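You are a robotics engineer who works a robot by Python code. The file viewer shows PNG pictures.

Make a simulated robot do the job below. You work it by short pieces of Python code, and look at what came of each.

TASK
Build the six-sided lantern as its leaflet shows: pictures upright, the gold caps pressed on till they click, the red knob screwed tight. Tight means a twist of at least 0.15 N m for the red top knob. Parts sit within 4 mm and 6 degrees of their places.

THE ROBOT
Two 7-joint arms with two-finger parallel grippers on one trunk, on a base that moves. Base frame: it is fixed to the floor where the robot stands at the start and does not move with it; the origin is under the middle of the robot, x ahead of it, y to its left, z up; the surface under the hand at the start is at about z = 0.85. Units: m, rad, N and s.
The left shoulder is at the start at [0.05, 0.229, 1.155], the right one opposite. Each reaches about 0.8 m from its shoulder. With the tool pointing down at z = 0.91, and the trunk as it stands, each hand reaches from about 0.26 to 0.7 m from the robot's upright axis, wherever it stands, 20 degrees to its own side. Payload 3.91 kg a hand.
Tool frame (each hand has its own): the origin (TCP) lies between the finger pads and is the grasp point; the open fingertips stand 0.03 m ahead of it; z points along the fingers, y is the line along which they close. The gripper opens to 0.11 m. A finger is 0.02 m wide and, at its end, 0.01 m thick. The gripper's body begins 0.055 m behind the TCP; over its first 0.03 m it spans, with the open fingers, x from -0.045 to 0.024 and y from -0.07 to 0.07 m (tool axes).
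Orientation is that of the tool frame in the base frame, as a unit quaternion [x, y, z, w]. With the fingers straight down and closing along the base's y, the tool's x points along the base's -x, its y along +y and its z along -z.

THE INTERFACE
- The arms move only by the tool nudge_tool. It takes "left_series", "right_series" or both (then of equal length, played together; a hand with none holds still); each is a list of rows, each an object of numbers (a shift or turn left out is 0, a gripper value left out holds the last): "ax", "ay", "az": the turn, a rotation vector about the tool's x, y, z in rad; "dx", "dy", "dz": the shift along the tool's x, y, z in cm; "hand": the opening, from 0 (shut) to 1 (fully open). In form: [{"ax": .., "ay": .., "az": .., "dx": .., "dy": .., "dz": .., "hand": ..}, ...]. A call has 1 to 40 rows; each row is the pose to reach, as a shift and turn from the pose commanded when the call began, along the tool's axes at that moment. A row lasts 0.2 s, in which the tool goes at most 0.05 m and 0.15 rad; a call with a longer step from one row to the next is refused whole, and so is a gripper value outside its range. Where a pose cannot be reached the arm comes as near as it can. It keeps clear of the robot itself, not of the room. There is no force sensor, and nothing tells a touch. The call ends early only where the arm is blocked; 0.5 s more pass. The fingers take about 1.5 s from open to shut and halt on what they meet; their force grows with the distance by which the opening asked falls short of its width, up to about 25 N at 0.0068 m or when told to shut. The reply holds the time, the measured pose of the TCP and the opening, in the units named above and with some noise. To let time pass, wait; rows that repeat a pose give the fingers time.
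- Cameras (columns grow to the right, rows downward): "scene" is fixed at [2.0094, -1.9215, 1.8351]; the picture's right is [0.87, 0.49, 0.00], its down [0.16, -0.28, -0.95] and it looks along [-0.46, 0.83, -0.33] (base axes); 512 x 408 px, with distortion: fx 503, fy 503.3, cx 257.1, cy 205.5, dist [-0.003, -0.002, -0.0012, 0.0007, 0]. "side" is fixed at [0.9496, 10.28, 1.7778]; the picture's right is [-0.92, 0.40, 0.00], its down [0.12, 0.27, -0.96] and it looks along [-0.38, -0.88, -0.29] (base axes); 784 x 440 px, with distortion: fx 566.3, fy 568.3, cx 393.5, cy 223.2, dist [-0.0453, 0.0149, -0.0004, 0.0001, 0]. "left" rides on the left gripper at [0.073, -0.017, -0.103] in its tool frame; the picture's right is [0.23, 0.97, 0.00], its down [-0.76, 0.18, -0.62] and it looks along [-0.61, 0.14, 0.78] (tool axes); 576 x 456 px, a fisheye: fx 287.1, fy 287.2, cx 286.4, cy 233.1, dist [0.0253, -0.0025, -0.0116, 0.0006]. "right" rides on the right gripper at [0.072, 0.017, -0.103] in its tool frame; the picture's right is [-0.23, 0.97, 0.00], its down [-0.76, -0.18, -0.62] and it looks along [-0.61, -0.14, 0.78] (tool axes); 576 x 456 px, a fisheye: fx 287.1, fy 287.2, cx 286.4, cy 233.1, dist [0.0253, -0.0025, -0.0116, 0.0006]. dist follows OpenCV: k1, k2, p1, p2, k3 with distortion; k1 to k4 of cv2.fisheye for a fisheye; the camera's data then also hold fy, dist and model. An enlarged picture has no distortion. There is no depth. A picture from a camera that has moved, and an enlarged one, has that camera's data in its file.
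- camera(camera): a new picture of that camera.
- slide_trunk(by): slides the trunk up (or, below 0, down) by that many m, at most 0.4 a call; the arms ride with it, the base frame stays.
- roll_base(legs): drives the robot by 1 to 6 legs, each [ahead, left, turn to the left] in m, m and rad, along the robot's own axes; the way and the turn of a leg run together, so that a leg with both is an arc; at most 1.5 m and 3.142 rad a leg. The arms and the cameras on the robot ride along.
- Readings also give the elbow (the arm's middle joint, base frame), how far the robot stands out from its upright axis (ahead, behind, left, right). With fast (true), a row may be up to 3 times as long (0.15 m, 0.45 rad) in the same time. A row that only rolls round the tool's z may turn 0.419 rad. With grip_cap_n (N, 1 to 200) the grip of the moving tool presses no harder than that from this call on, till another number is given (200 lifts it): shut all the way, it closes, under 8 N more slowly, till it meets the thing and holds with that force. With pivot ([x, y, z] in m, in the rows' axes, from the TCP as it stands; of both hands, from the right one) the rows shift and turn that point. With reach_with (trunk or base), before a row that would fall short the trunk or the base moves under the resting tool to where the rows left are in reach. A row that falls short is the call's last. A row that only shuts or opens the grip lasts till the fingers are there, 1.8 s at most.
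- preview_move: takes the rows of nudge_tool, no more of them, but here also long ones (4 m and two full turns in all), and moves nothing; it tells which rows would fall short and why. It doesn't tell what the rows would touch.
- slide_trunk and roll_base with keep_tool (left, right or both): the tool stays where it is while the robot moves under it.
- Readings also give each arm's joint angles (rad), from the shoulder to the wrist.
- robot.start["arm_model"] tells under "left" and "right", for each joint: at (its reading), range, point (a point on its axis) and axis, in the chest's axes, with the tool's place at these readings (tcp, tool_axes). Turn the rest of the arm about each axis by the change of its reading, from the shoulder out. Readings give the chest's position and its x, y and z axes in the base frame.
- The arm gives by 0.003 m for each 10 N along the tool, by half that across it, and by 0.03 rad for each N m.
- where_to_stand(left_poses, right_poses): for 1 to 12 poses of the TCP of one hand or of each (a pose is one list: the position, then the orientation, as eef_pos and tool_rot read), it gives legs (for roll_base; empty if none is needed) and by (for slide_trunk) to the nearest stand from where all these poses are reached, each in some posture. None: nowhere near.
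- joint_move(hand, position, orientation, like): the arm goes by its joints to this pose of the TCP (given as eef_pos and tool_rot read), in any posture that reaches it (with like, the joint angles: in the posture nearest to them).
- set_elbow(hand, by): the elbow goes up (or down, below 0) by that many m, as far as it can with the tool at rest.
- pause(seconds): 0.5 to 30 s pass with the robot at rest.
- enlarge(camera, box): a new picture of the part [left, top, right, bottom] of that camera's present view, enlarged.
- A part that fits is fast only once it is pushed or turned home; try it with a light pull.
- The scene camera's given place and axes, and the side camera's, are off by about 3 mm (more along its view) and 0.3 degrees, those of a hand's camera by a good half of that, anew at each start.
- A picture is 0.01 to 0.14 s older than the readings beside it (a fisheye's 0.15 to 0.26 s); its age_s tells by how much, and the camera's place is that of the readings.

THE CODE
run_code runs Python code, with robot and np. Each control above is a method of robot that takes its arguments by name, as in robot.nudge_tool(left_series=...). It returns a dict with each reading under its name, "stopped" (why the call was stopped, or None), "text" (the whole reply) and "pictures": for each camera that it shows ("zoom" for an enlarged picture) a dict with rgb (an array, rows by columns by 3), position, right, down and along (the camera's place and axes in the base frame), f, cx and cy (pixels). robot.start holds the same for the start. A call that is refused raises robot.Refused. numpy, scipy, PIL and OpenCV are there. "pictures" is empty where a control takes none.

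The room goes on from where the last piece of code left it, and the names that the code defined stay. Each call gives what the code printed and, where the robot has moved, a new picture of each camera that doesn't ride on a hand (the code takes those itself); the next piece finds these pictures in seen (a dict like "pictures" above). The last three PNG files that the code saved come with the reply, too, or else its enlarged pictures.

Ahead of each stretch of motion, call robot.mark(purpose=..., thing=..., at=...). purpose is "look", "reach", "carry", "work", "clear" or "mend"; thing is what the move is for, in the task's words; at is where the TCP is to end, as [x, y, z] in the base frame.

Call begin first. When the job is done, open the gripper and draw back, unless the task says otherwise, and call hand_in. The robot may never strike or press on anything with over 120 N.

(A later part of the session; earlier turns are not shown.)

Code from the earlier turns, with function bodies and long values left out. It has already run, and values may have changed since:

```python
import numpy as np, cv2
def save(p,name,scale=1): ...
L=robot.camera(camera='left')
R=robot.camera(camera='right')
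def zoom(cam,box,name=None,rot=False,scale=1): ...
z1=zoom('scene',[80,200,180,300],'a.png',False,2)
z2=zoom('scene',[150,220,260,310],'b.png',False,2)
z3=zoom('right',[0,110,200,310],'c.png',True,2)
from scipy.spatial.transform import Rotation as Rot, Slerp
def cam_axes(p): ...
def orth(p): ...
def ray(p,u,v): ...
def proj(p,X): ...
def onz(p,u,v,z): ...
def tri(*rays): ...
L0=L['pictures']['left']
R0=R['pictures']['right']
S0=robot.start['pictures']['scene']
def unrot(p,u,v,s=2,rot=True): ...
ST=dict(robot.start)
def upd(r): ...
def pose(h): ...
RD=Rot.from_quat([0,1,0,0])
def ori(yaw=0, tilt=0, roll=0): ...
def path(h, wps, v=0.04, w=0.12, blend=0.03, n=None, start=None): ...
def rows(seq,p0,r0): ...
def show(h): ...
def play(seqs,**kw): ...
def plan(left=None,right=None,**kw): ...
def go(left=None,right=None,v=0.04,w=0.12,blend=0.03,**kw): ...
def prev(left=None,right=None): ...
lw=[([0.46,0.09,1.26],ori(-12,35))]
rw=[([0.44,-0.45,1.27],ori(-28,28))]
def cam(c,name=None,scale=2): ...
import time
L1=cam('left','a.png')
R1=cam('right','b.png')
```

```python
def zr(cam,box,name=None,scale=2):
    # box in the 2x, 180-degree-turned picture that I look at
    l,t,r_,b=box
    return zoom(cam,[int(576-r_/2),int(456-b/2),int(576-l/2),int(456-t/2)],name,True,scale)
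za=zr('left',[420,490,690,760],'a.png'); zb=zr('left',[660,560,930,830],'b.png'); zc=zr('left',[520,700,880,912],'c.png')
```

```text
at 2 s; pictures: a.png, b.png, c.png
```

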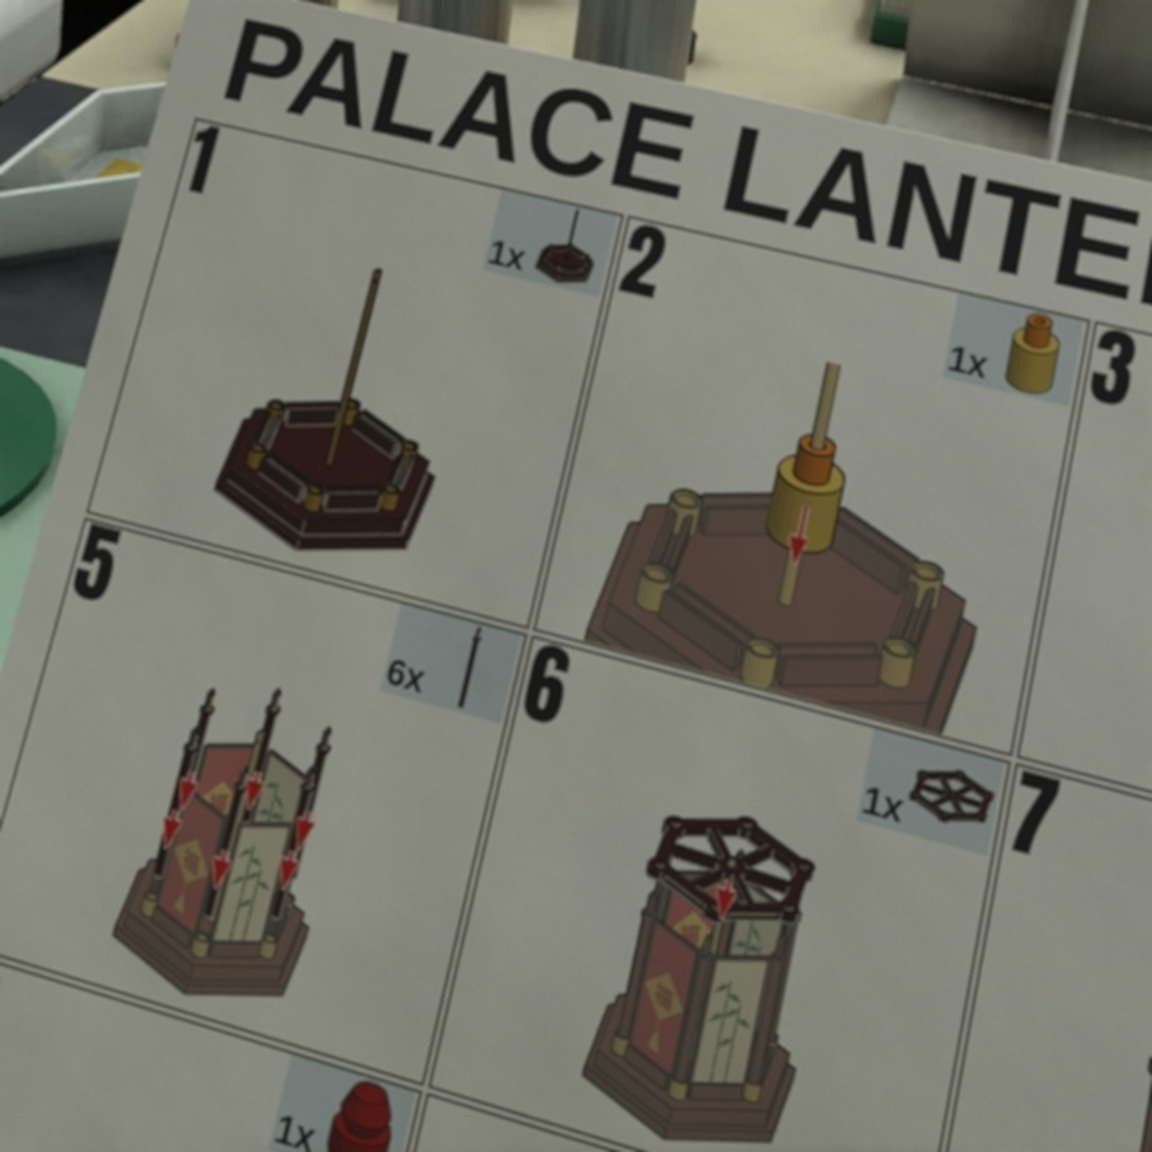

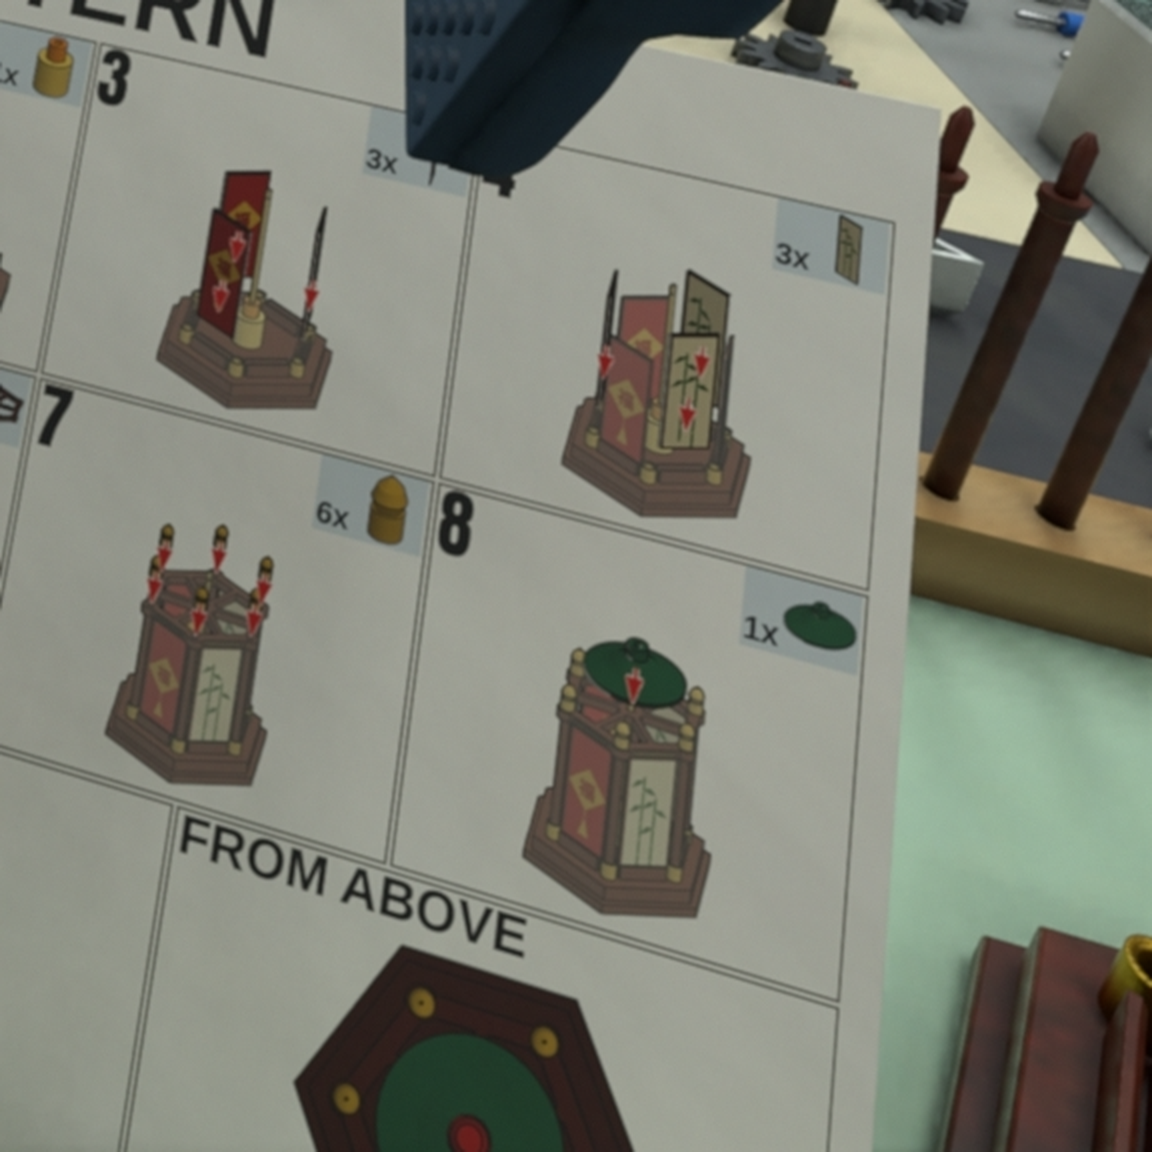

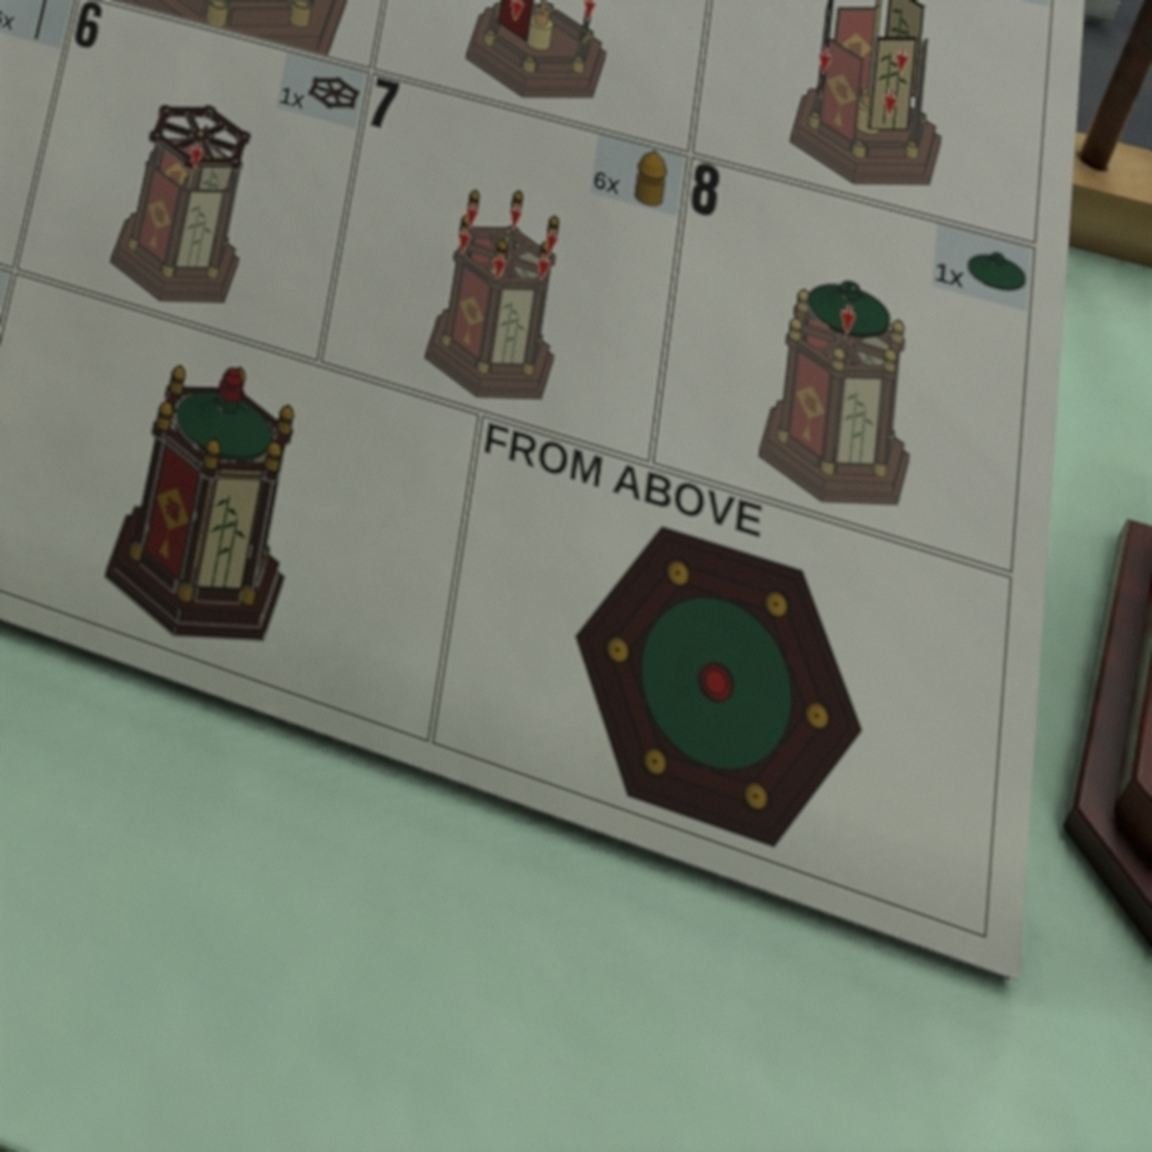

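```python
zd=zr('right',[640,470,820,650],'a.png'); ze=zr('right',[90,590,330,830],'b.png'); zf=zr('left',[140,520,440,820],'c.png')
```

```text
at 2 s; pictures: a.png, b.png, c.png
```

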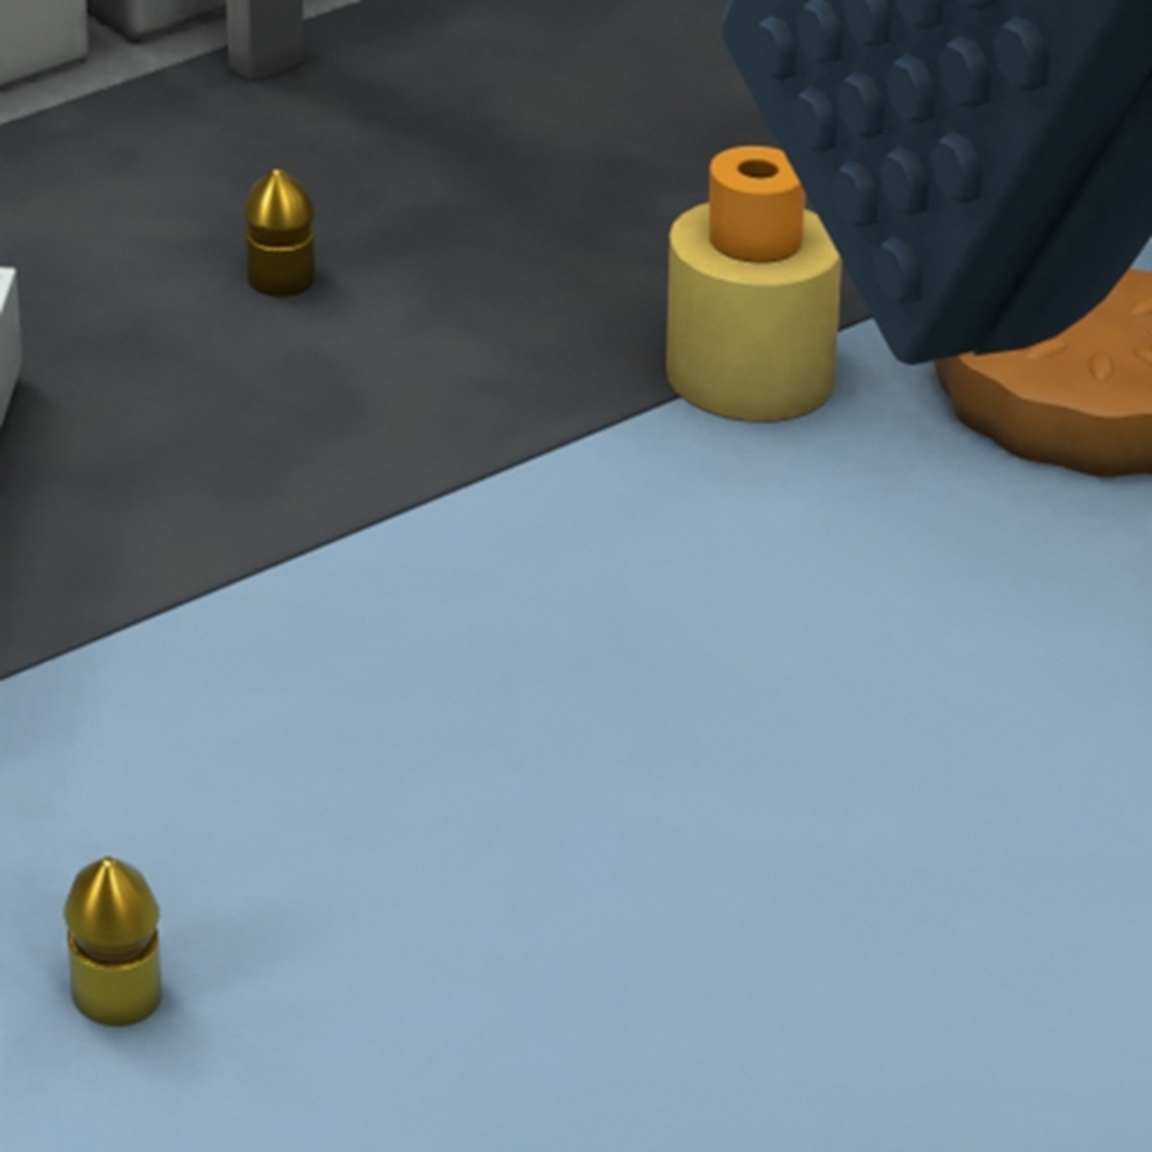

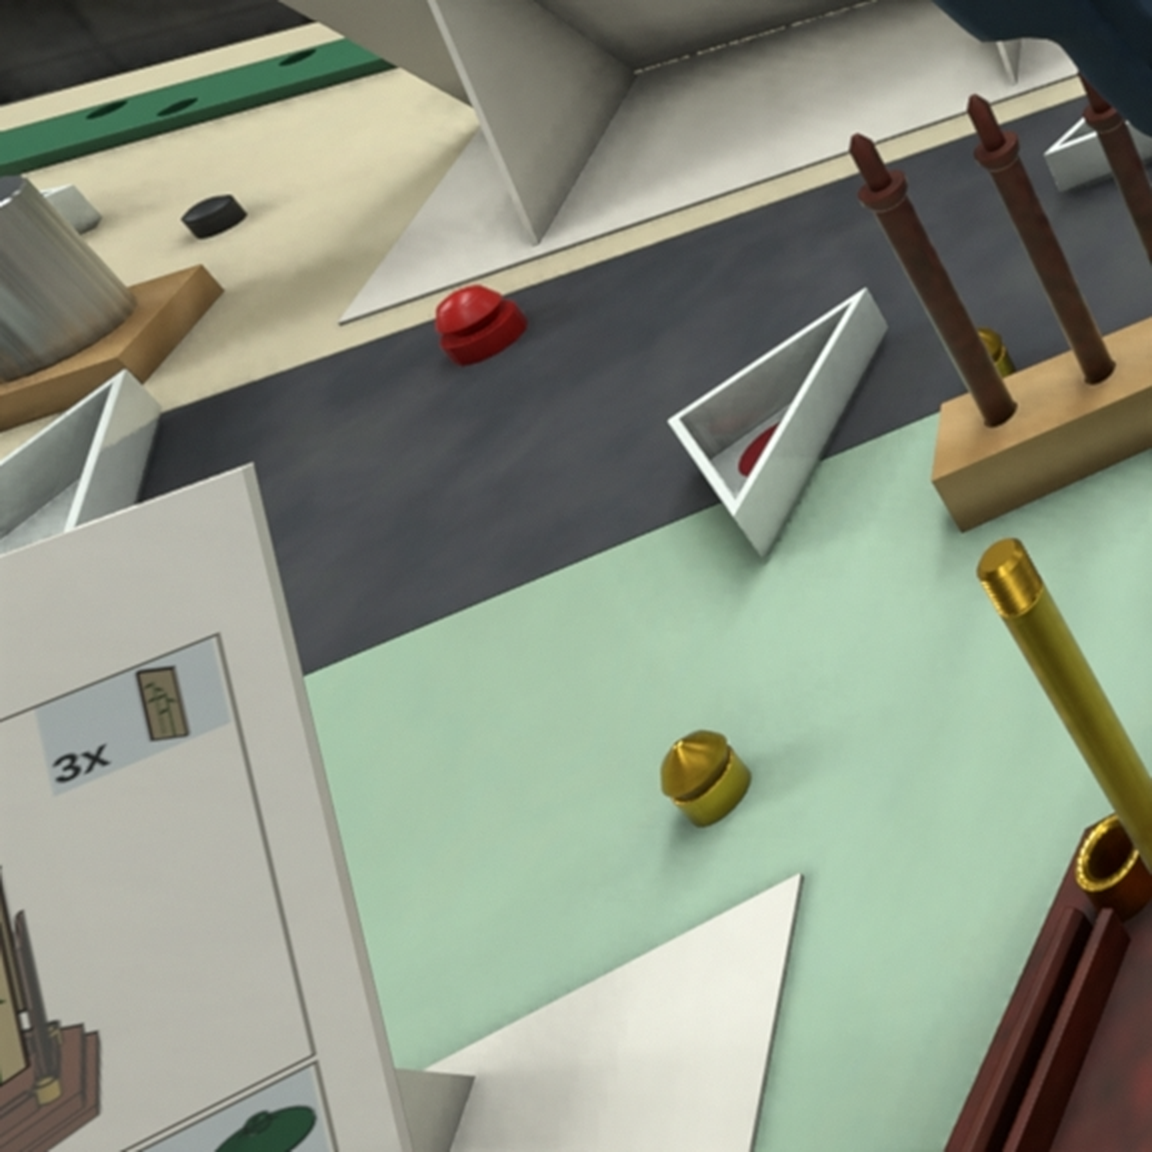

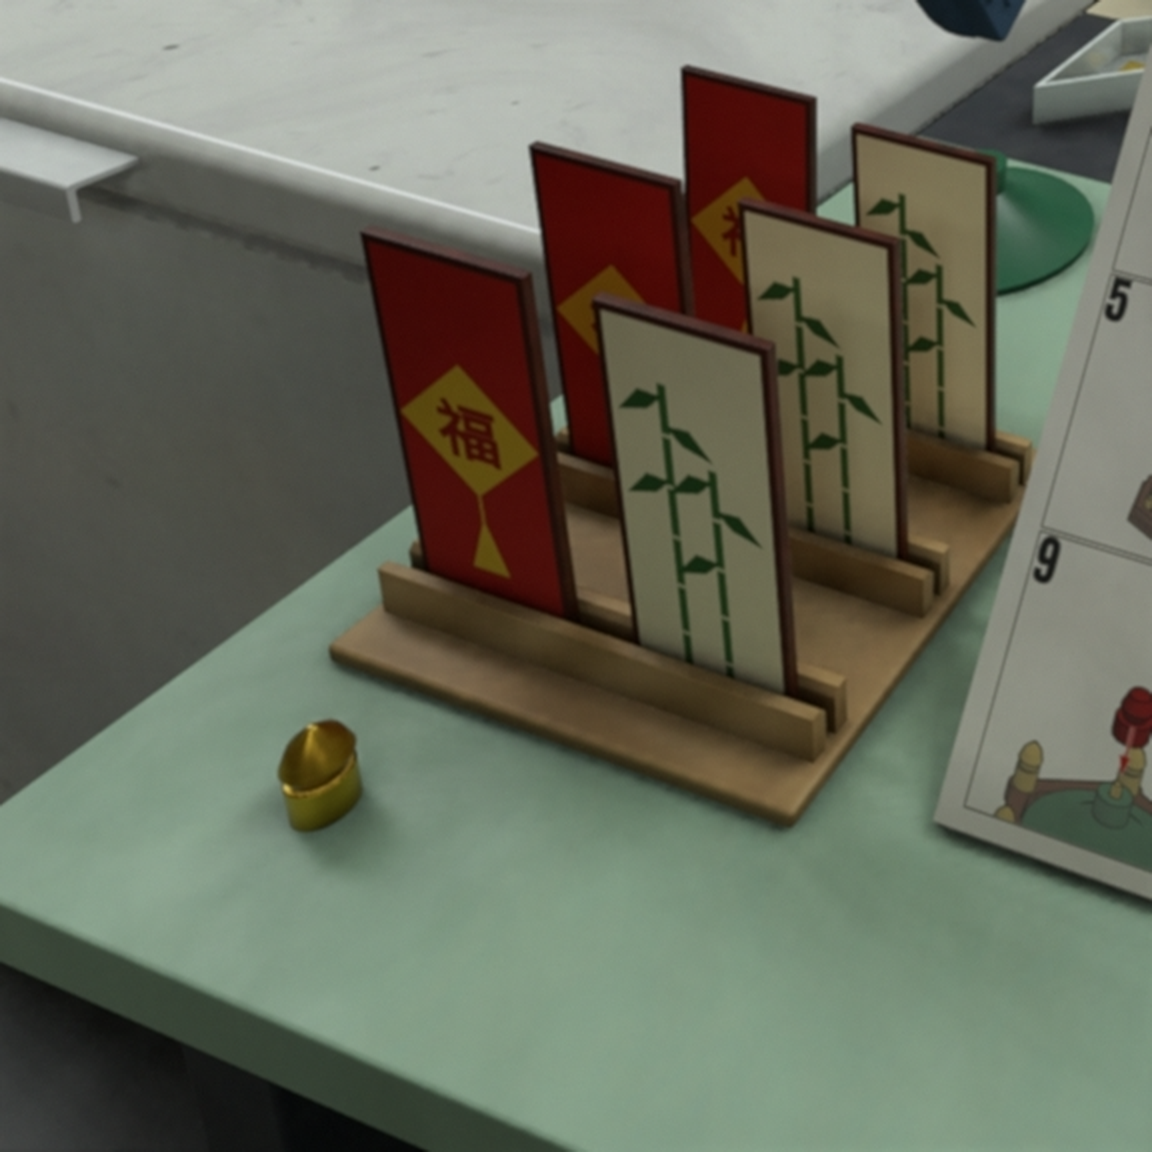

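```python
def rz(Z,u,v,rot=True,s=2): return ray(Z,*unrot(Z,u,v,s,rot))
def pz(Z,u,v,z,rot=True,s=2): return onz(Z,*unrot(Z,u,v,s,rot),z)
zs1=zoom('scene',[80,200,180,300]); zs3=zoom('scene',[215,170,300,238]); zs2=z2
print('rod top',tri(rz(ze,1001,558),rz(zs1,599,41,False),rz(L1,1121,652)))
print('post tip',tri(rz(ze,859,137),rz(zs2,450,95,False)),tri(rz(ze,975,97),rz(zs2,384,119,False)))
print('post collar',tri(rz(ze,882,183),rz(zs2,451,145,False)))
print('post foot',tri(rz(ze,1000,412),rz(zs2,462,401,False)))
print('cap1 tip',tri(rz(ze,680,752),rz(zs2,496,291,False)))
print('leaflet corner',tri(rz(ze,802,875),rz(zs2,381,340,False)))
# panels
print('far red top L',tri(rz(zf,684,68),rz(zs3,708,233,False)),'R',tri(rz(zf,814,100),rz(zs3,613,265,False)))
print('far bam top L',tri(rz(zf,854,126),rz(zs3,556,273,False)),'R',tri(rz(zf,993,159),rz(zs3,458,304,False)))
print('mid red top L',tri(rz(zf,533,145),rz(zs3,592,202,False)),'R',tri(rz(zf,679,184),rz(zs3,499,232,False)))
print('mid bam top L',tri(rz(zf,741,202),rz(zs3,457,245,False)),'R',tri(rz(zf,898,243),rz(zs3,359,274,False)))
print('near red top L',tri(rz(zf,364,233),rz(zs3,495,176,False)),'R',tri(rz(zf,528,276),rz(zs3,401,204,False)))
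print('knob',pz(ze,490,335,0.85),'candle',pz(zd,752,375,0.85),'cap5',pz(zd,281,275,0.85),'cap6',pz(zd,117,992,0.85),'cap4',pz(zf,326,800,0.85))
print('leaflet top right',tri(rz(ze,250,465),rz(zb,940,110)))
print('leaflet top left',tri(rz(zs3,398,140,False),rz(L1,451,487)))
```

```text
rod top (array([ 0.555 , -0.3513,  1.1207]), [0.0033227398227864253, 0.0011898853055731663, 0.0034643606591160886])
post tip (array([ 0.8423, -0.3314,  1.0494]), [0.001990548997227355, 0.001990548997227154]) (array([ 0.833 , -0.3698,  1.0495]), [0.0017502335664102524, 0.0017502335664103463])
post collar (array([ 0.8426, -0.3318,  1.0255]), [0.0010523272339508158, 0.0010523272339508546])
post foot (array([ 0.8429, -0.3319,  0.8953]), [0.0009995226178049288, 0.0009995226178049785])
cap1 tip (array([ 0.782 , -0.2186,  0.8925]), [0.0027336057142042054, 0.0027336057142041256])
leaflet corner (array([ 0.7299, -0.2431,  0.8658]), [0.0004670694719231868, 0.00046706947192311823])
far red top L (array([0.8279, 0.3862, 1.03  ]), [0.005086112867233538, 0.005086112867233461]) R (array([0.8124, 0.325 , 1.03  ]), [0.004623801097454543, 0.0046238010974547])
far bam top L (array([0.7961, 0.3019, 1.03  ]), [0.00491315972474025, 0.00491315972473999]) R (array([0.7808, 0.2416, 1.0308]), [0.004561615737815336, 0.0045616157378155515])
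mid red top L (array([0.7601, 0.4026, 1.0303]), [0.005000454885553231, 0.005000454885553042]) R (array([0.7452, 0.3417, 1.0303]), [0.005105380149383896, 0.005105380149384016])
mid bam top L (array([0.7381, 0.3161, 1.0302]), [0.004980741866127751, 0.004980741866127962]) R (array([0.7228, 0.2551, 1.0311]), [0.005338018131065269, 0.005338018131065138])
near red top L (array([0.7015, 0.4167, 1.0303]), [0.005214857142976426, 0.005214857142976438]) R (array([0.6868, 0.3552, 1.0313]), [0.004976149557624135, 0.004976149557623842])
knob [ 1.1577 -0.1221  0.85  ] candle [ 0.7414 -1.0048  0.85  ] cap5 [ 0.8629 -0.966   0.85  ] cap6 [ 0.7105 -0.7356  0.85  ] cap4 [0.6454 0.405  0.85  ]
leaflet top right (array([ 0.6938, -0.2303,  1.117 ]), [0.0018250768489097085, 0.0018250768489097464])
leaflet top left (array([0.789 , 0.1758, 1.1205]), [0.0063688141305014295, 0.006368814130501665])
at 2 s; pictures: 024_zoom.png, 025_zoom.png
```

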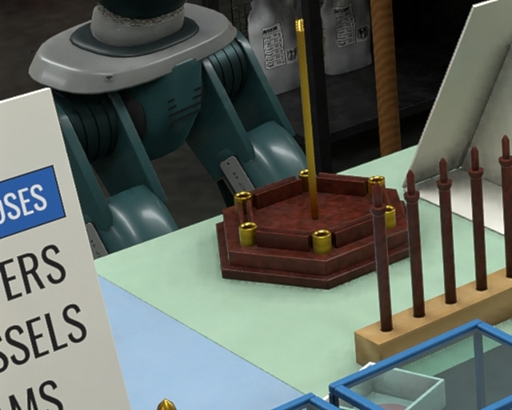

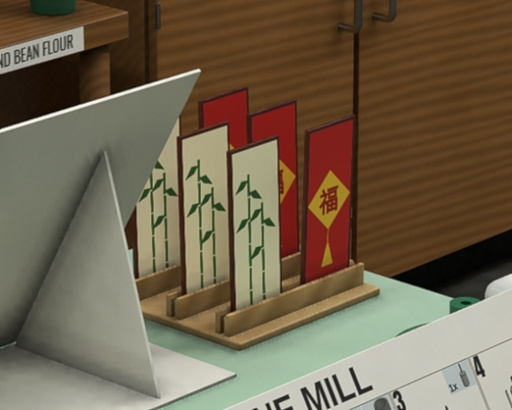

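```python
P=[];A=[]
for i in range(8):
    p=robot.camera(camera='right')['pictures']['right']; P.append(p['position']); A.append(p['along'])
print(np.array(P)); print(np.array(A))
print(R1['position'],R1['along'],zd['position'],zd['along'])
print(robot.camera(camera='right').keys())
print(ST['robot x, y, heading'],ST['stands out'],ST['trunk travel left (down, up)'],ST['chest position'])
zg=zoom('scene',[50,90,210,290],'a.png',False,2)
zh=zr('right',[280,720,620,912],'b.png')
```

```text
[[ 0.3493 -0.3816  1.3269]
 [ 0.3493 -0.3816  1.3269]
 [ 0.3493 -0.3816  1.3269]
 [ 0.3493 -0.3816  1.3269]
 [ 0.3493 -0.3816  1.3269]
 [ 0.3493 -0.3816  1.3269]
 [ 0.3493 -0.3816  1.3269]
 [ 0.3493 -0.3816  1.3269]]
[[ 0.7315 -0.5508 -0.4018]
 [ 0.7315 -0.5508 -0.4018]
 [ 0.7315 -0.5508 -0.4018]
 [ 0.7315 -0.5508 -0.4018]
 [ 0.7315 -0.5508 -0.4018]
 [ 0.7315 -0.5508 -0.4018]
 [ 0.7315 -0.5508 -0.4018]
 [ 0.7315 -0.5508 -0.4018]]
[ 0.3493 -0.3816  1.3269] [ 0.7315 -0.5508 -0.4018] [ 0.3493 -0.3816  1.3269] [ 0.7315 -0.5508 -0.4018]
dict_keys(['stopped', 'text', 'taken', 'pictures'])
[0.0025, 0.0004, -0.001] [0.499, 0.295, 0.443, 0.533] [-0.375, 0.128] [-0.0001, -0.0001, 1.1539]
at 2 s; pictures: a.png, b.png
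```

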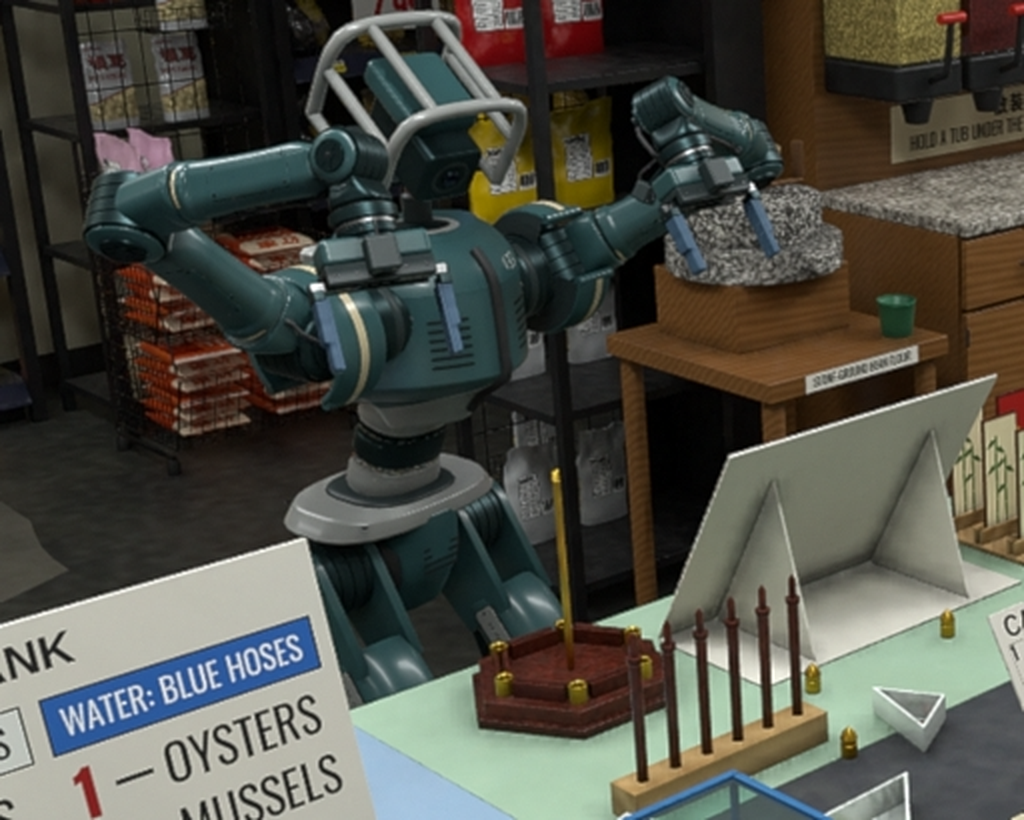

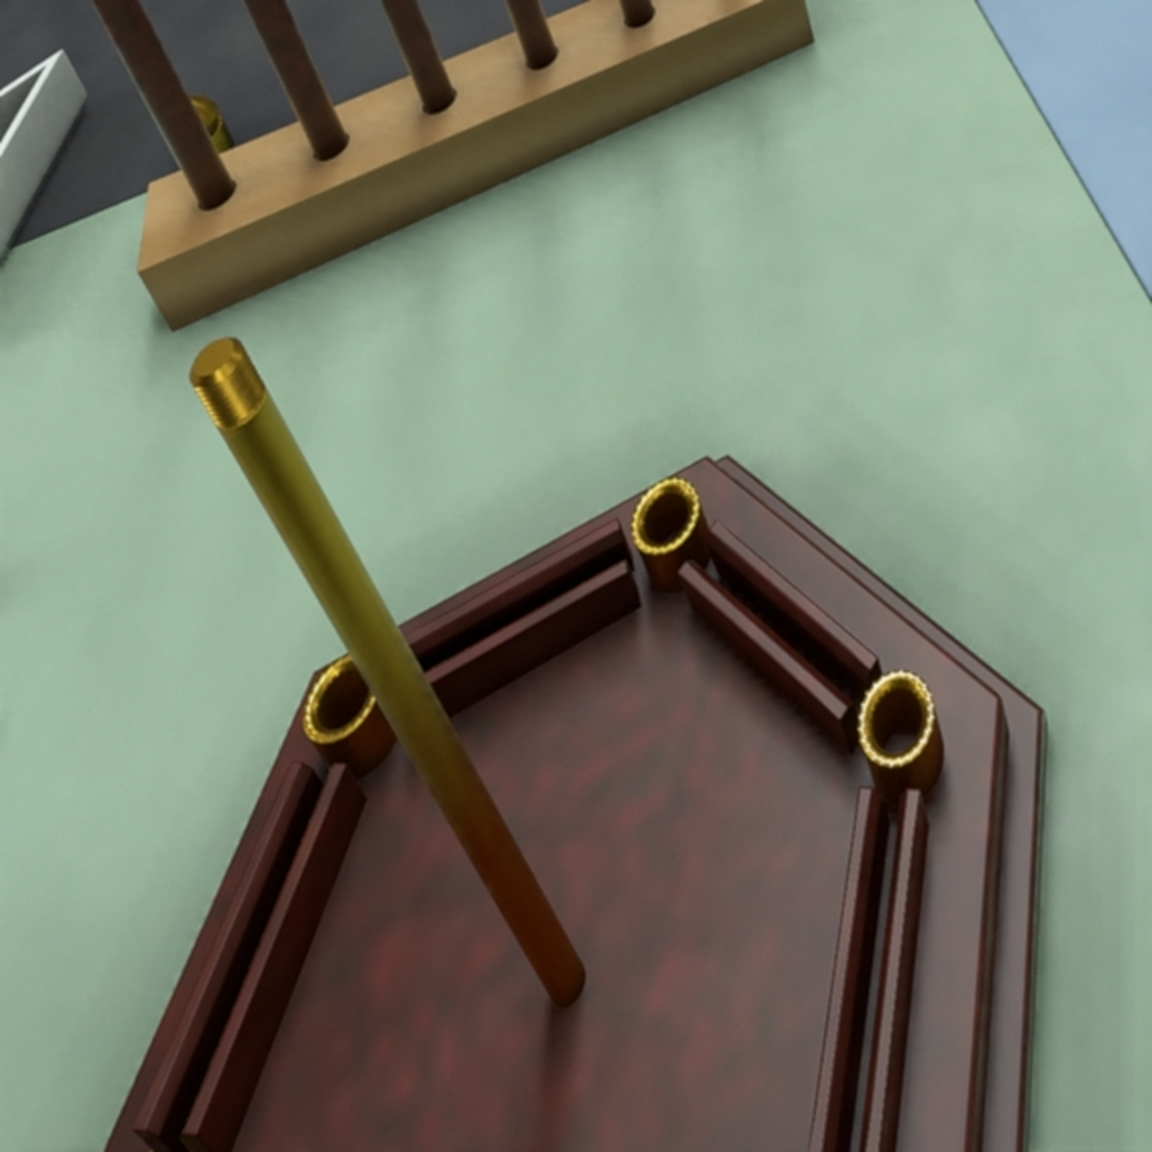

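```python
def mount(p,pos,q):
    Rm=Rot.from_quat(q); return Rm.inv().apply(p['position']-np.array(pos)), orth(p)@Rm.as_matrix()
for h,a,b in(('left',L0,L1),('right',R0,R1)):
    print(mount(a,robot.start[h+'_eef_pos'],robot.start[h+'_tool_rot'])); print(mount(b,ST[h+'_eef_pos'],ST[h+'_tool_rot']))
print(ST['right_tool_rot'],ST['right_eef_pos'])
zi=zr('right',[420,800,570,912],'a.png')
zj=zr('left',[870,770,1070,912],'b.png')
zk=zr('right',[720,670,930,860],'c.png')
```

```text
(array([ 0.0731, -0.0165, -0.1019]), array([[ 0.2277,  0.9737, -0.0001],
       [-0.7609,  0.1779, -0.624 ],
       [-0.6076,  0.1422,  0.7814]]))
(array([ 0.0731, -0.0179, -0.1031]), array([[ 0.2254,  0.9743,  0.0018],
       [-0.7615,  0.1774, -0.6234],
       [-0.6077,  0.1392,  0.7819]]))
(array([ 0.0734,  0.0171, -0.1035]), array([[-0.227 ,  0.9739,  0.0006],
       [-0.761 , -0.177 , -0.6242],
       [-0.6078, -0.1422,  0.7813]]))
(array([ 0.0715,  0.0162, -0.1032]), array([[-0.2248,  0.9744, -0.0012],
       [-0.7624, -0.1767, -0.6225],
       [-0.6068, -0.1391,  0.7826]]))
[0.237, 0.94, -0.059, 0.237] [0.4402, -0.4488, 1.2699]
at 2 s; pictures: a.png, b.png, c.png
```

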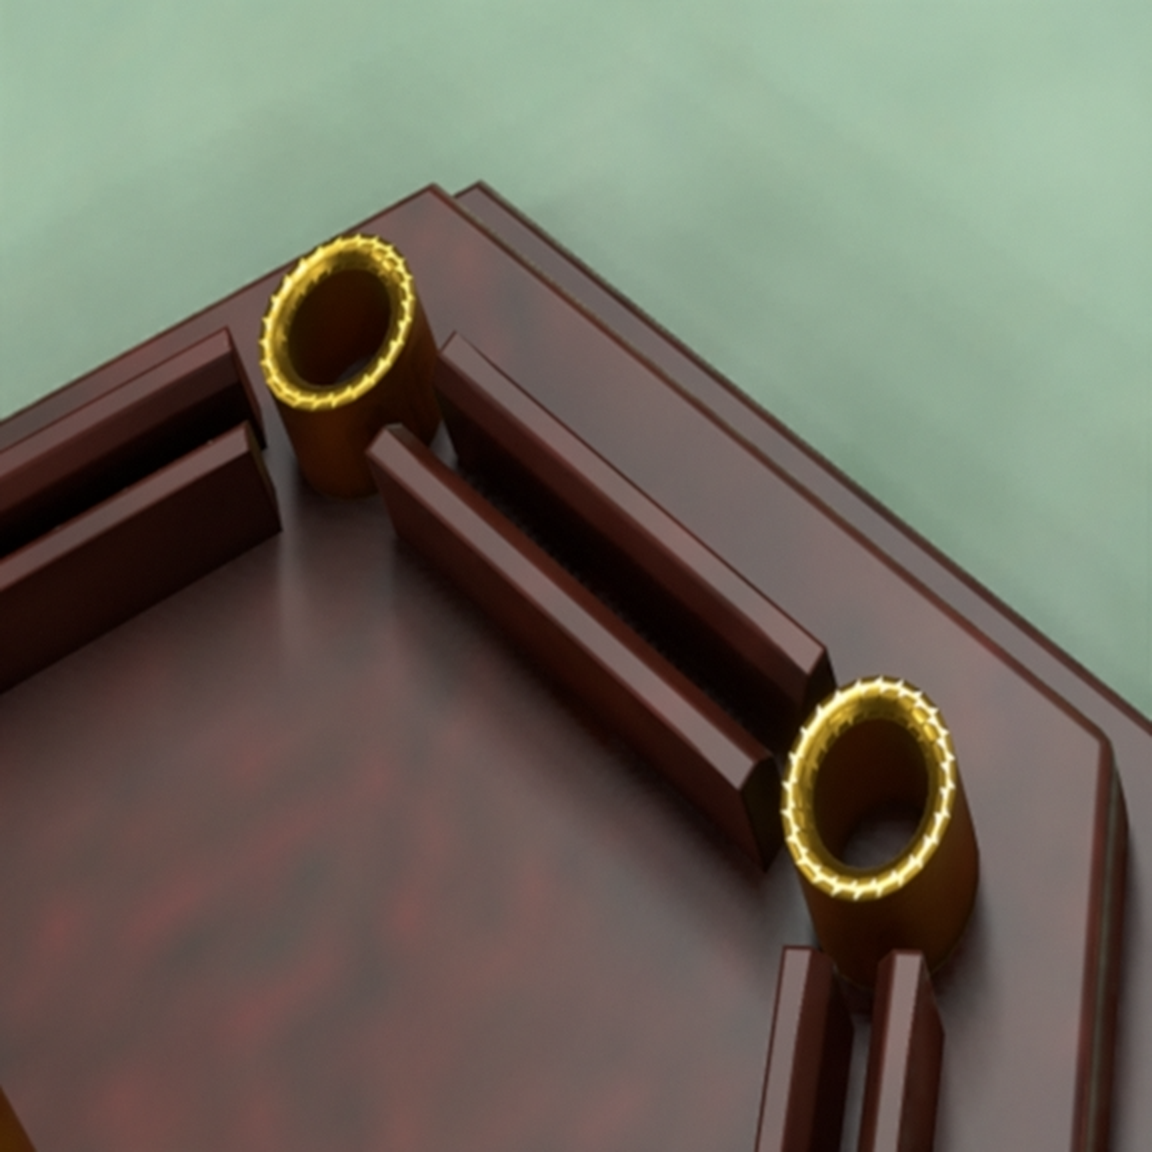

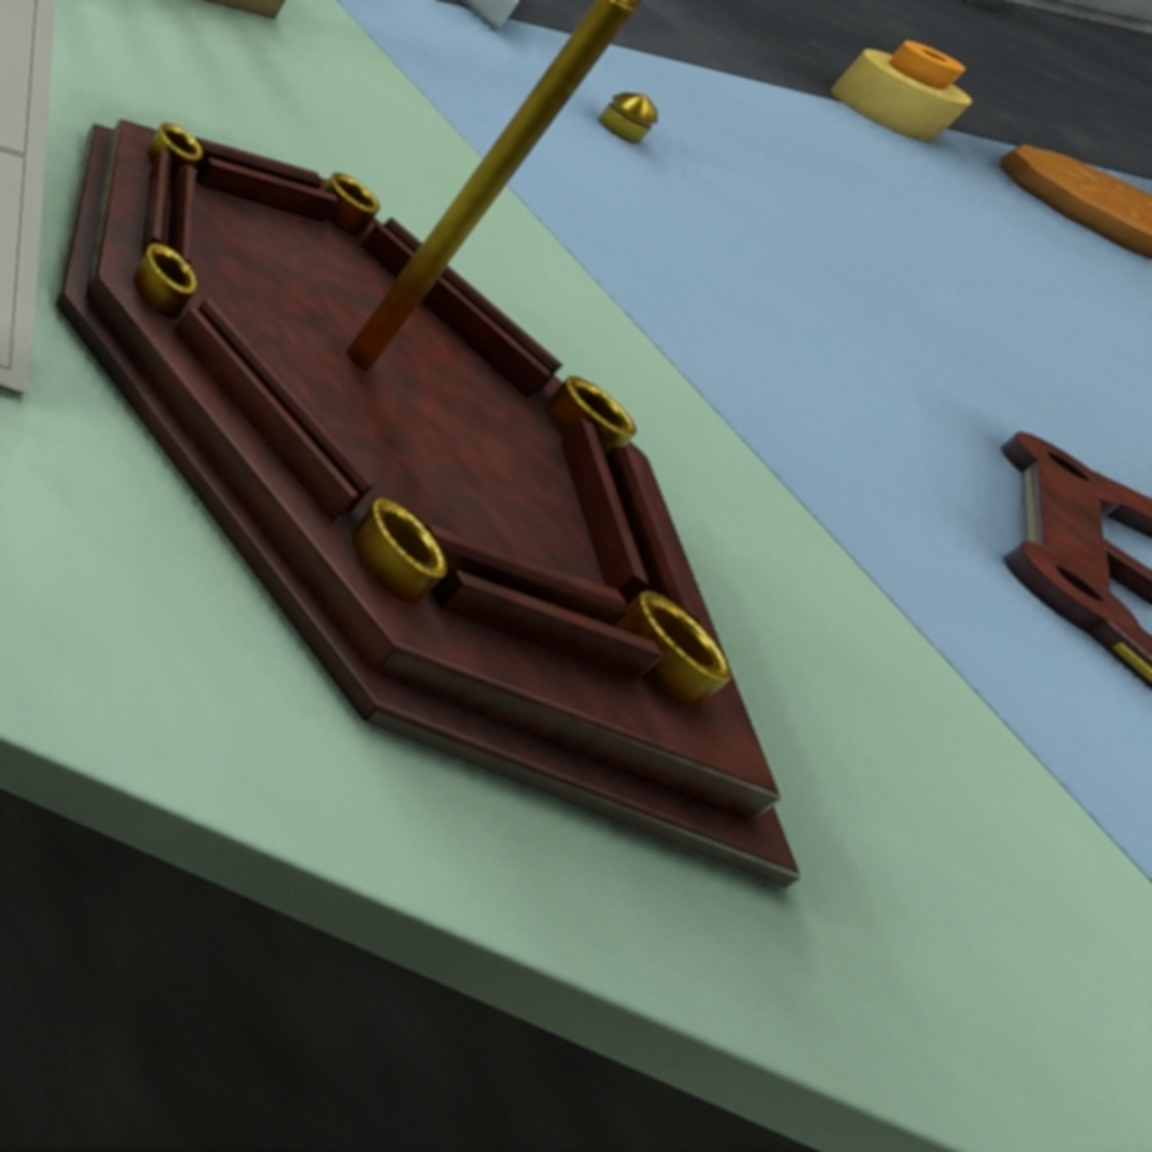

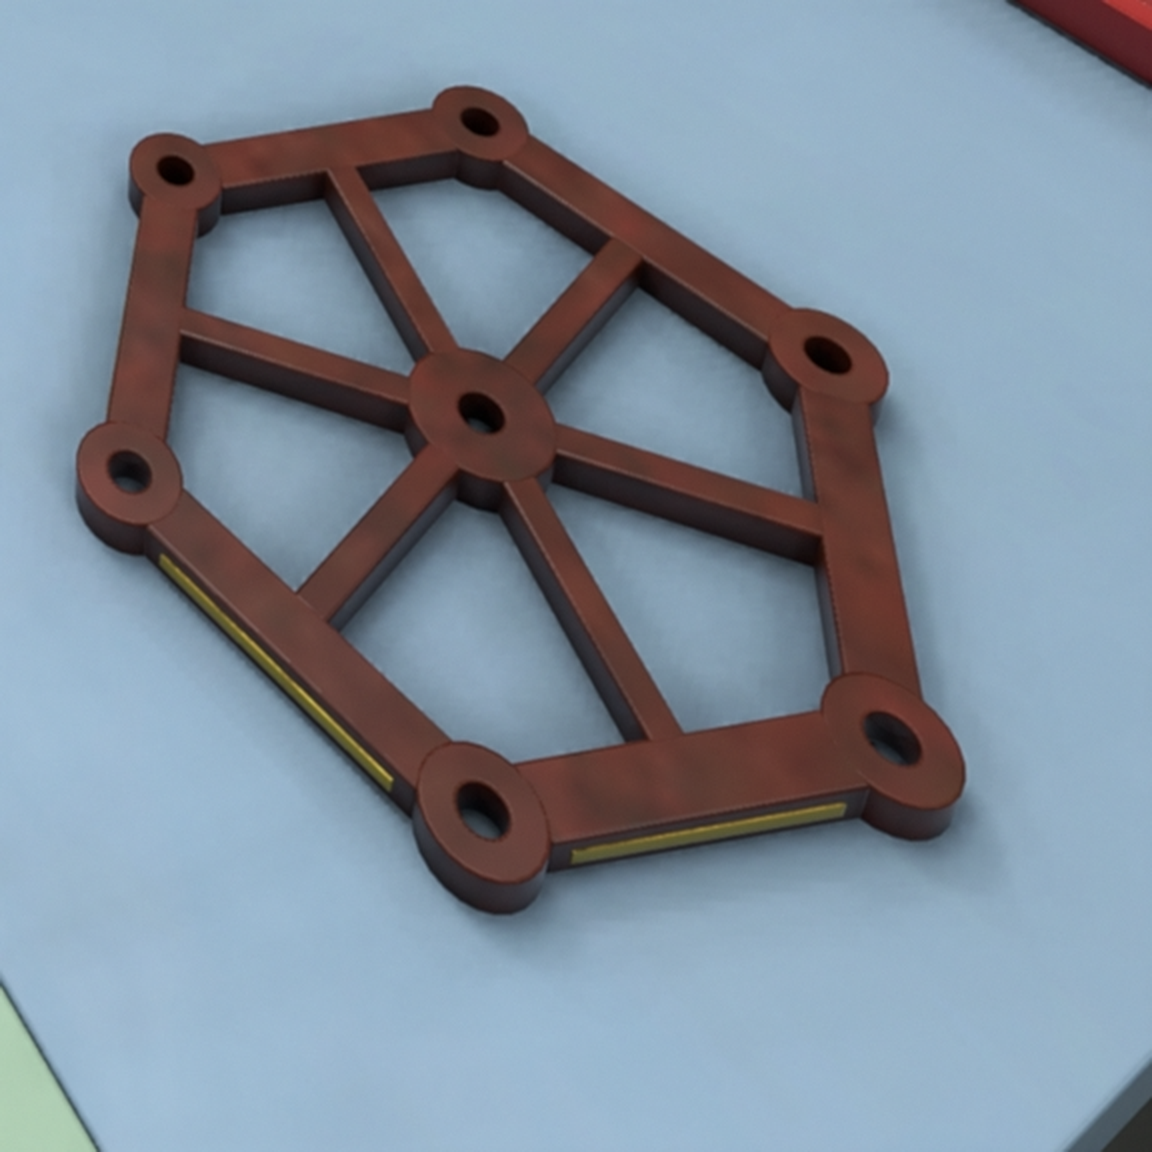

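```python
from scipy.optimize import least_squares
for p in (L0,L1,za,zb,zc,zf,zj): p['cam']='left'
for p in (R0,R1,z3,zd,ze,zh,zi,zk): p['cam']='right'
for p in (S0,zs1,zs2,zs3,zg): p['cam']='scene'
CORR={c:np.zeros(6) for c in('left','right','scene')}
def cor(p,C=None):
    C=C or CORR; d=C[p['cam']]; A=orth(p); q=dict(p)
    q['position']=np.array(p['position'])+A.T@d[:3]
    A2=Rot.from_rotvec(d[3:]).as_matrix().T@A
    q['right'],q['down'],q['along']=A2
    return q
OBS=[]
def ob(p,d,rot=None,s=2,sig=1.5):
    if rot is None: rot=p['cam']!='scene'
    for k,(u,v) in d.items(): OBS.append((p,*unrot(p,u,v,s,rot),k,sig/s))
ob(zh,dict(s5=(667,516),s4=(897,718),rodtop=(216,361),rodfoot=(568,985),pf0=(216,194),pf1=(331,144),pf2=(439,98),blk0=(139,270),blk1=(174,330),blk2=(149,184),blk3=(813,41),b5=(709,458),b4=(1000,697),l5=(727,457),l4=(1043,711)))
ob(zi,dict(s5=(338,322),s4=(868,788),b5=(433,185),b4=(1110,740),l5=(480,182)))
ob(zj,dict(s0=(178,141),s5=(353,192),s4=(600,410),s3=(682,637),s2=(408,538),s1=(168,267),rodfoot=(361,359),b0=(122,122),b1=(100,280),b2=(398,651),b3=(778,797),l0=(95,126),l1=(62,292),l2=(376,709),l3=(798,874),c6=(633,94),candle=(937,53),f0=(1066,463),f1=(1079,585)),sig=2)
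ob(zs1,dict(s3=(486,391),s4=(496,454),s5=(643,467),s1=(753,359),rodtop=(599,41),rodfoot=(629,434),pt5=(753,364)))
ob(R0,dict(s3=(574,315),s2=(684,317),s1=(722,399),s0=(665,465),s5=(573,465),s4=(522,396),rodfoot=(623,385)),rot=False,sig=1)
ob(L0,dict(s3=(36,229),s2=(102,252),s1=(137,346),s0=(100,398)),rot=False,sig=1.5)
ob(L1,dict(rodtop=(1121,652)),sig=1.5)
ob(ze,dict(rodtop=(1001,559),pt0=(859,136),pt1=(975,96),pf0=(1000,412),pf1=(1099,371),c1=(680,752),lf=(802,875),blk0=(934,478),blk1=(963,529),blk2=(941,402),tA=(669,421),tB=(865,288),tC=(734,514),cm0=(341,322)))
ob(zs2,dict(pt0=(450,95),pt1=(384,119),pf0=(462,401),pf1=(397,430),pf2=(330,459),c1=(496,291),lf=(381,340),blk0=(481,377),blk2=(530,400),tC=(629,344),tA=(792,360),tB=(744,431),cm0=(820,734)))
ob(zd,dict(c6=(108,859),candle=(758,168)))
ob(zk,dict(fc=(481,412),f0=(129,471),f1=(483,811),f2=(892,738),f3=(828,354),f4=(480,121),f5=(175,170)))
ob(z3,dict(fc=(287,601),f0=(139,557),f1=(208,687),f2=(375,741),f3=(446,648),f4=(356,525),f5=(214,487)))
ob(zf,dict(r2L=(684,68),r2R=(814,100),g2L=(854,126),g2R=(993,159),r1L=(533,145),r1R=(679,184),g1L=(741,202),g1R=(898,243),r0L=(364,233),r0R=(528,276)),sig=2)
ob(zs3,dict(r2L=(708,233),r2R=(613,265),g2L=(556,273),g2R=(458,304),r1L=(592,202),r1R=(499,232),g1L=(457,245),g1R=(359,274),r0L=(495,176),r0R=(401,204)),sig=3)
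PAR0=dict(bx=.555,by=-.351,bpsi=-14*np.pi/180,Rs=.08,zs=.905,zfl=.886,ztop=1.12,Rb=.11,Rl=.12,zl=.87,fx=.456,fy=-.7,fpsi=0.9,zf=.87)
def hexp(cx,cy,psi,R,k,z): a=psi+np.radians(30+60*k); return np.array([cx+R*np.cos(a),cy+R*np.sin(a),z])
def model(n,P):
    if n=='rodtop': return np.array([P['bx'],P['by'],P['ztop']])
    if n=='rodfoot': return np.array([P['bx'],P['by'],P['zfl']])
    if n=='fc': return np.array([P['fx'],P['fy'],P['zf']])
    if len(n)==2 and n[1].isdigit():
        k=int(n[1])
        if n[0]=='s': return hexp(P['bx'],P['by'],P['bpsi'],P['Rs'],k,P['zs'])
        if n[0]=='b': return hexp(P['bx'],P['by'],P['bpsi'],P['Rb'],k,P['zfl'])
        if n[0]=='l': return hexp(P['bx'],P['by'],P['bpsi'],P['Rl'],k,P['zl'])
        if n[0]=='f': return hexp(P['fx'],P['fy'],P['fpsi'],P['Rs'],k,P['zf'])
    return None
def BA(verbose=True,psig=(0.0003,0.0006)):
    global PAR,PTS
    names=sorted({o[3] for o in OBS if model(o[3],PAR0) is None})
    X0={}
    for n in names:
        os_=[o for o in OBS if o[3]==n]
        if len({tuple(o[0]['position']) for o in os_})>1: X0[n]=tri(*[ray(cor(o[0]),o[1],o[2]) for o in os_])[0]
    names=list(X0); keys=list(PAR0); cams=list(CORR)
    use=[o for o in OBS if o[3] in X0 or model(o[3],PAR0) is not None]
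    pics={}
    for o in use: pics.setdefault(id(o[0]),[]).append(o)
    views=sorted({(o[0]['cam'],)+tuple(o[0]['position']) for o in use if o[0]['cam']!='scene'})
    x0=np.concatenate([[PAR0[k] for k in keys]]+[CORR[c] for c in cams]+[X0[n] for n in names]+[np.zeros(6*len(views))])
    def un(x):
        P=dict(zip(keys,x)); i=len(keys); C={c:x[i+6*j:i+6*j+6] for j,c in enumerate(cams)}; i+=6*len(cams)
        X={n:x[i+3*j:i+3*j+3] for j,n in enumerate(names)}; i+=3*len(names)
        V={v:x[i+6*j:i+6*j+6] for j,v in enumerate(views)}
        return P,C,X,V
    def res(x,lab=False):
        P,C,X,V=un(x); out=[]; labs=[]
        for os_ in pics.values():
            p=os_[0][0]; c=p['cam']
            q=cor(p,{c:C[c]+V.get((c,)+tuple(p['position']),0)})
            pts=np.array([X[o[3]] if o[3] in X else model(o[3],P) for o in os_])
            e=(np.atleast_2d(proj(q,pts))-np.array([o[1:3] for o in os_]))/np.array([o[4] for o in os_])[:,None]
            out.append(e.ravel()); labs+=[(c,round(p['f']),o[3],ee) for o,ee in zip(os_,e)]
        if lab: return labs
        for c in cams:
            k=1 if c=='scene' else .6
            out.append(C[c]/(k*np.array([.003,.003,.005,.0052,.0052,.0052])))
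        for v in views: out.append(V[v]/np.repeat(psig,3))
        out.append((x[:len(keys)]-x0[:len(keys)])/1.0)
        return np.concatenate(out)
    s=least_squares(res,x0,loss='soft_l1',f_scale=2,x_scale=1e-3)
    PAR,C,PTS,V=un(s.x); CORR.update(C); PAR0.update(PAR)
    cov=np.linalg.pinv(s.jac.T@s.jac); sd=np.sqrt(np.diag(cov)); Ps,Cs,_,_=un(sd)
    if verbose:
        print('rms',np.sqrt(np.mean(s.fun**2)))
        print({k:(round(float(v),4),round(float(Ps[k]),4)) for k,v in PAR.items()})
        for c in cams: print(c,C[c]*1000,'sd',np.round(Cs[c]*1000,1))
        print('bad',[(a,b,c,np.round(e,1)) for a,b,c,e in res(s.x,True) if np.hypot(*e)>3])
        print('view rms',np.sqrt(np.mean(np.array(list(V.values()))**2,0))*1000)
BA()
for k,v in PTS.items(): print(k,v)
```

```text
rms 31.645071011994865
{'bx': (0.5518, 0.0012), 'by': (-0.3575, 0.0017), 'bpsi': (-0.2349, 0.0021), 'Rs': (0.0854, 0.0003), 'zs': (0.8991, 0.0018), 'zfl': (0.8794, 0.0019), 'ztop': (1.1108, 0.0015), 'Rb': (0.1115, 0.0003), 'Rl': (0.1218, 0.0004), 'zl': (0.8609, 0.0019), 'fx': (0.4563, 0.0012), 'fy': (-0.7153, 0.0021), 'fpsi': (0.453, 0.0026), 'zf': (0.8601, 0.0022)}
left [ 1.8299 -0.0737 -2.2975  2.4481 -6.2152 -3.8594] sd [1.8 1.4 1.7 2.3 2.8 1.8]
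right [-9.7295  0.0151  2.7519  3.9464  9.0059 -2.9071] sd [1.8 1.1 1.3 1.6 1.8 1.5]
scene [ 0.9316 -0.0014  1.005  -3.7629 -2.9031 -5.8708] sd [2.9 2.8 4.8 1.3 1.4 2.2]
bad [('left', 378, 's4', array([2.3, 3.5])), ('left', 378, 'b3', array([0.4, 3.7])), ('left', 378, 'f0', array([  9. , -52.1])), ('left', 378, 'f1', array([-222.8, -195.2])), ('left', 287, 'rodtop', array([  1.9, -10.2])), ('right', 589, 'cm0', array([-446.6,   -1.2]))]
view rms [0.251  0.3413 0.1121 0.7239 0.1544 0.5708]
blk0 [ 0.8304 -0.3065  0.8835]
blk2 [ 0.8666 -0.3154  0.8853]
c1 [ 0.779  -0.2217  0.8827]
c6 [ 0.7016 -0.7334  0.8876]
candle [ 0.7164 -0.9687  0.9319]
cm0 [ 1.0397 -0.3365  0.767 ]
g1L [0.7349 0.3122 1.0247]
g1R [0.7201 0.2514 1.0253]
g2L [0.7929 0.2977 1.0247]
g2R [0.7782 0.2378 1.0254]
lf [ 0.7272 -0.2458  0.8559]
pf0 [ 0.8409 -0.3348  0.8864]
pf1 [ 0.8321 -0.374   0.886 ]
pf2 [ 0.8231 -0.4132  0.8859]
pt0 [ 0.8406 -0.3356  1.0418]
pt1 [ 0.8318 -0.3743  1.042 ]
r0L [0.6979 0.412  1.0248]
r0R [0.6836 0.3512 1.0258]
r1L [0.7564 0.3978 1.0249]
r1R [0.7419 0.3375 1.0248]
r2L [0.8241 0.3813 1.0247]
r2R [0.809  0.3207 1.0248]
tA [ 0.9506 -0.2169  0.8845]
tB [ 0.9726 -0.2954  0.8857]
tC [ 0.872  -0.2398  0.8844]
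at 2 s; pictures: none, as the robot has not moved
```

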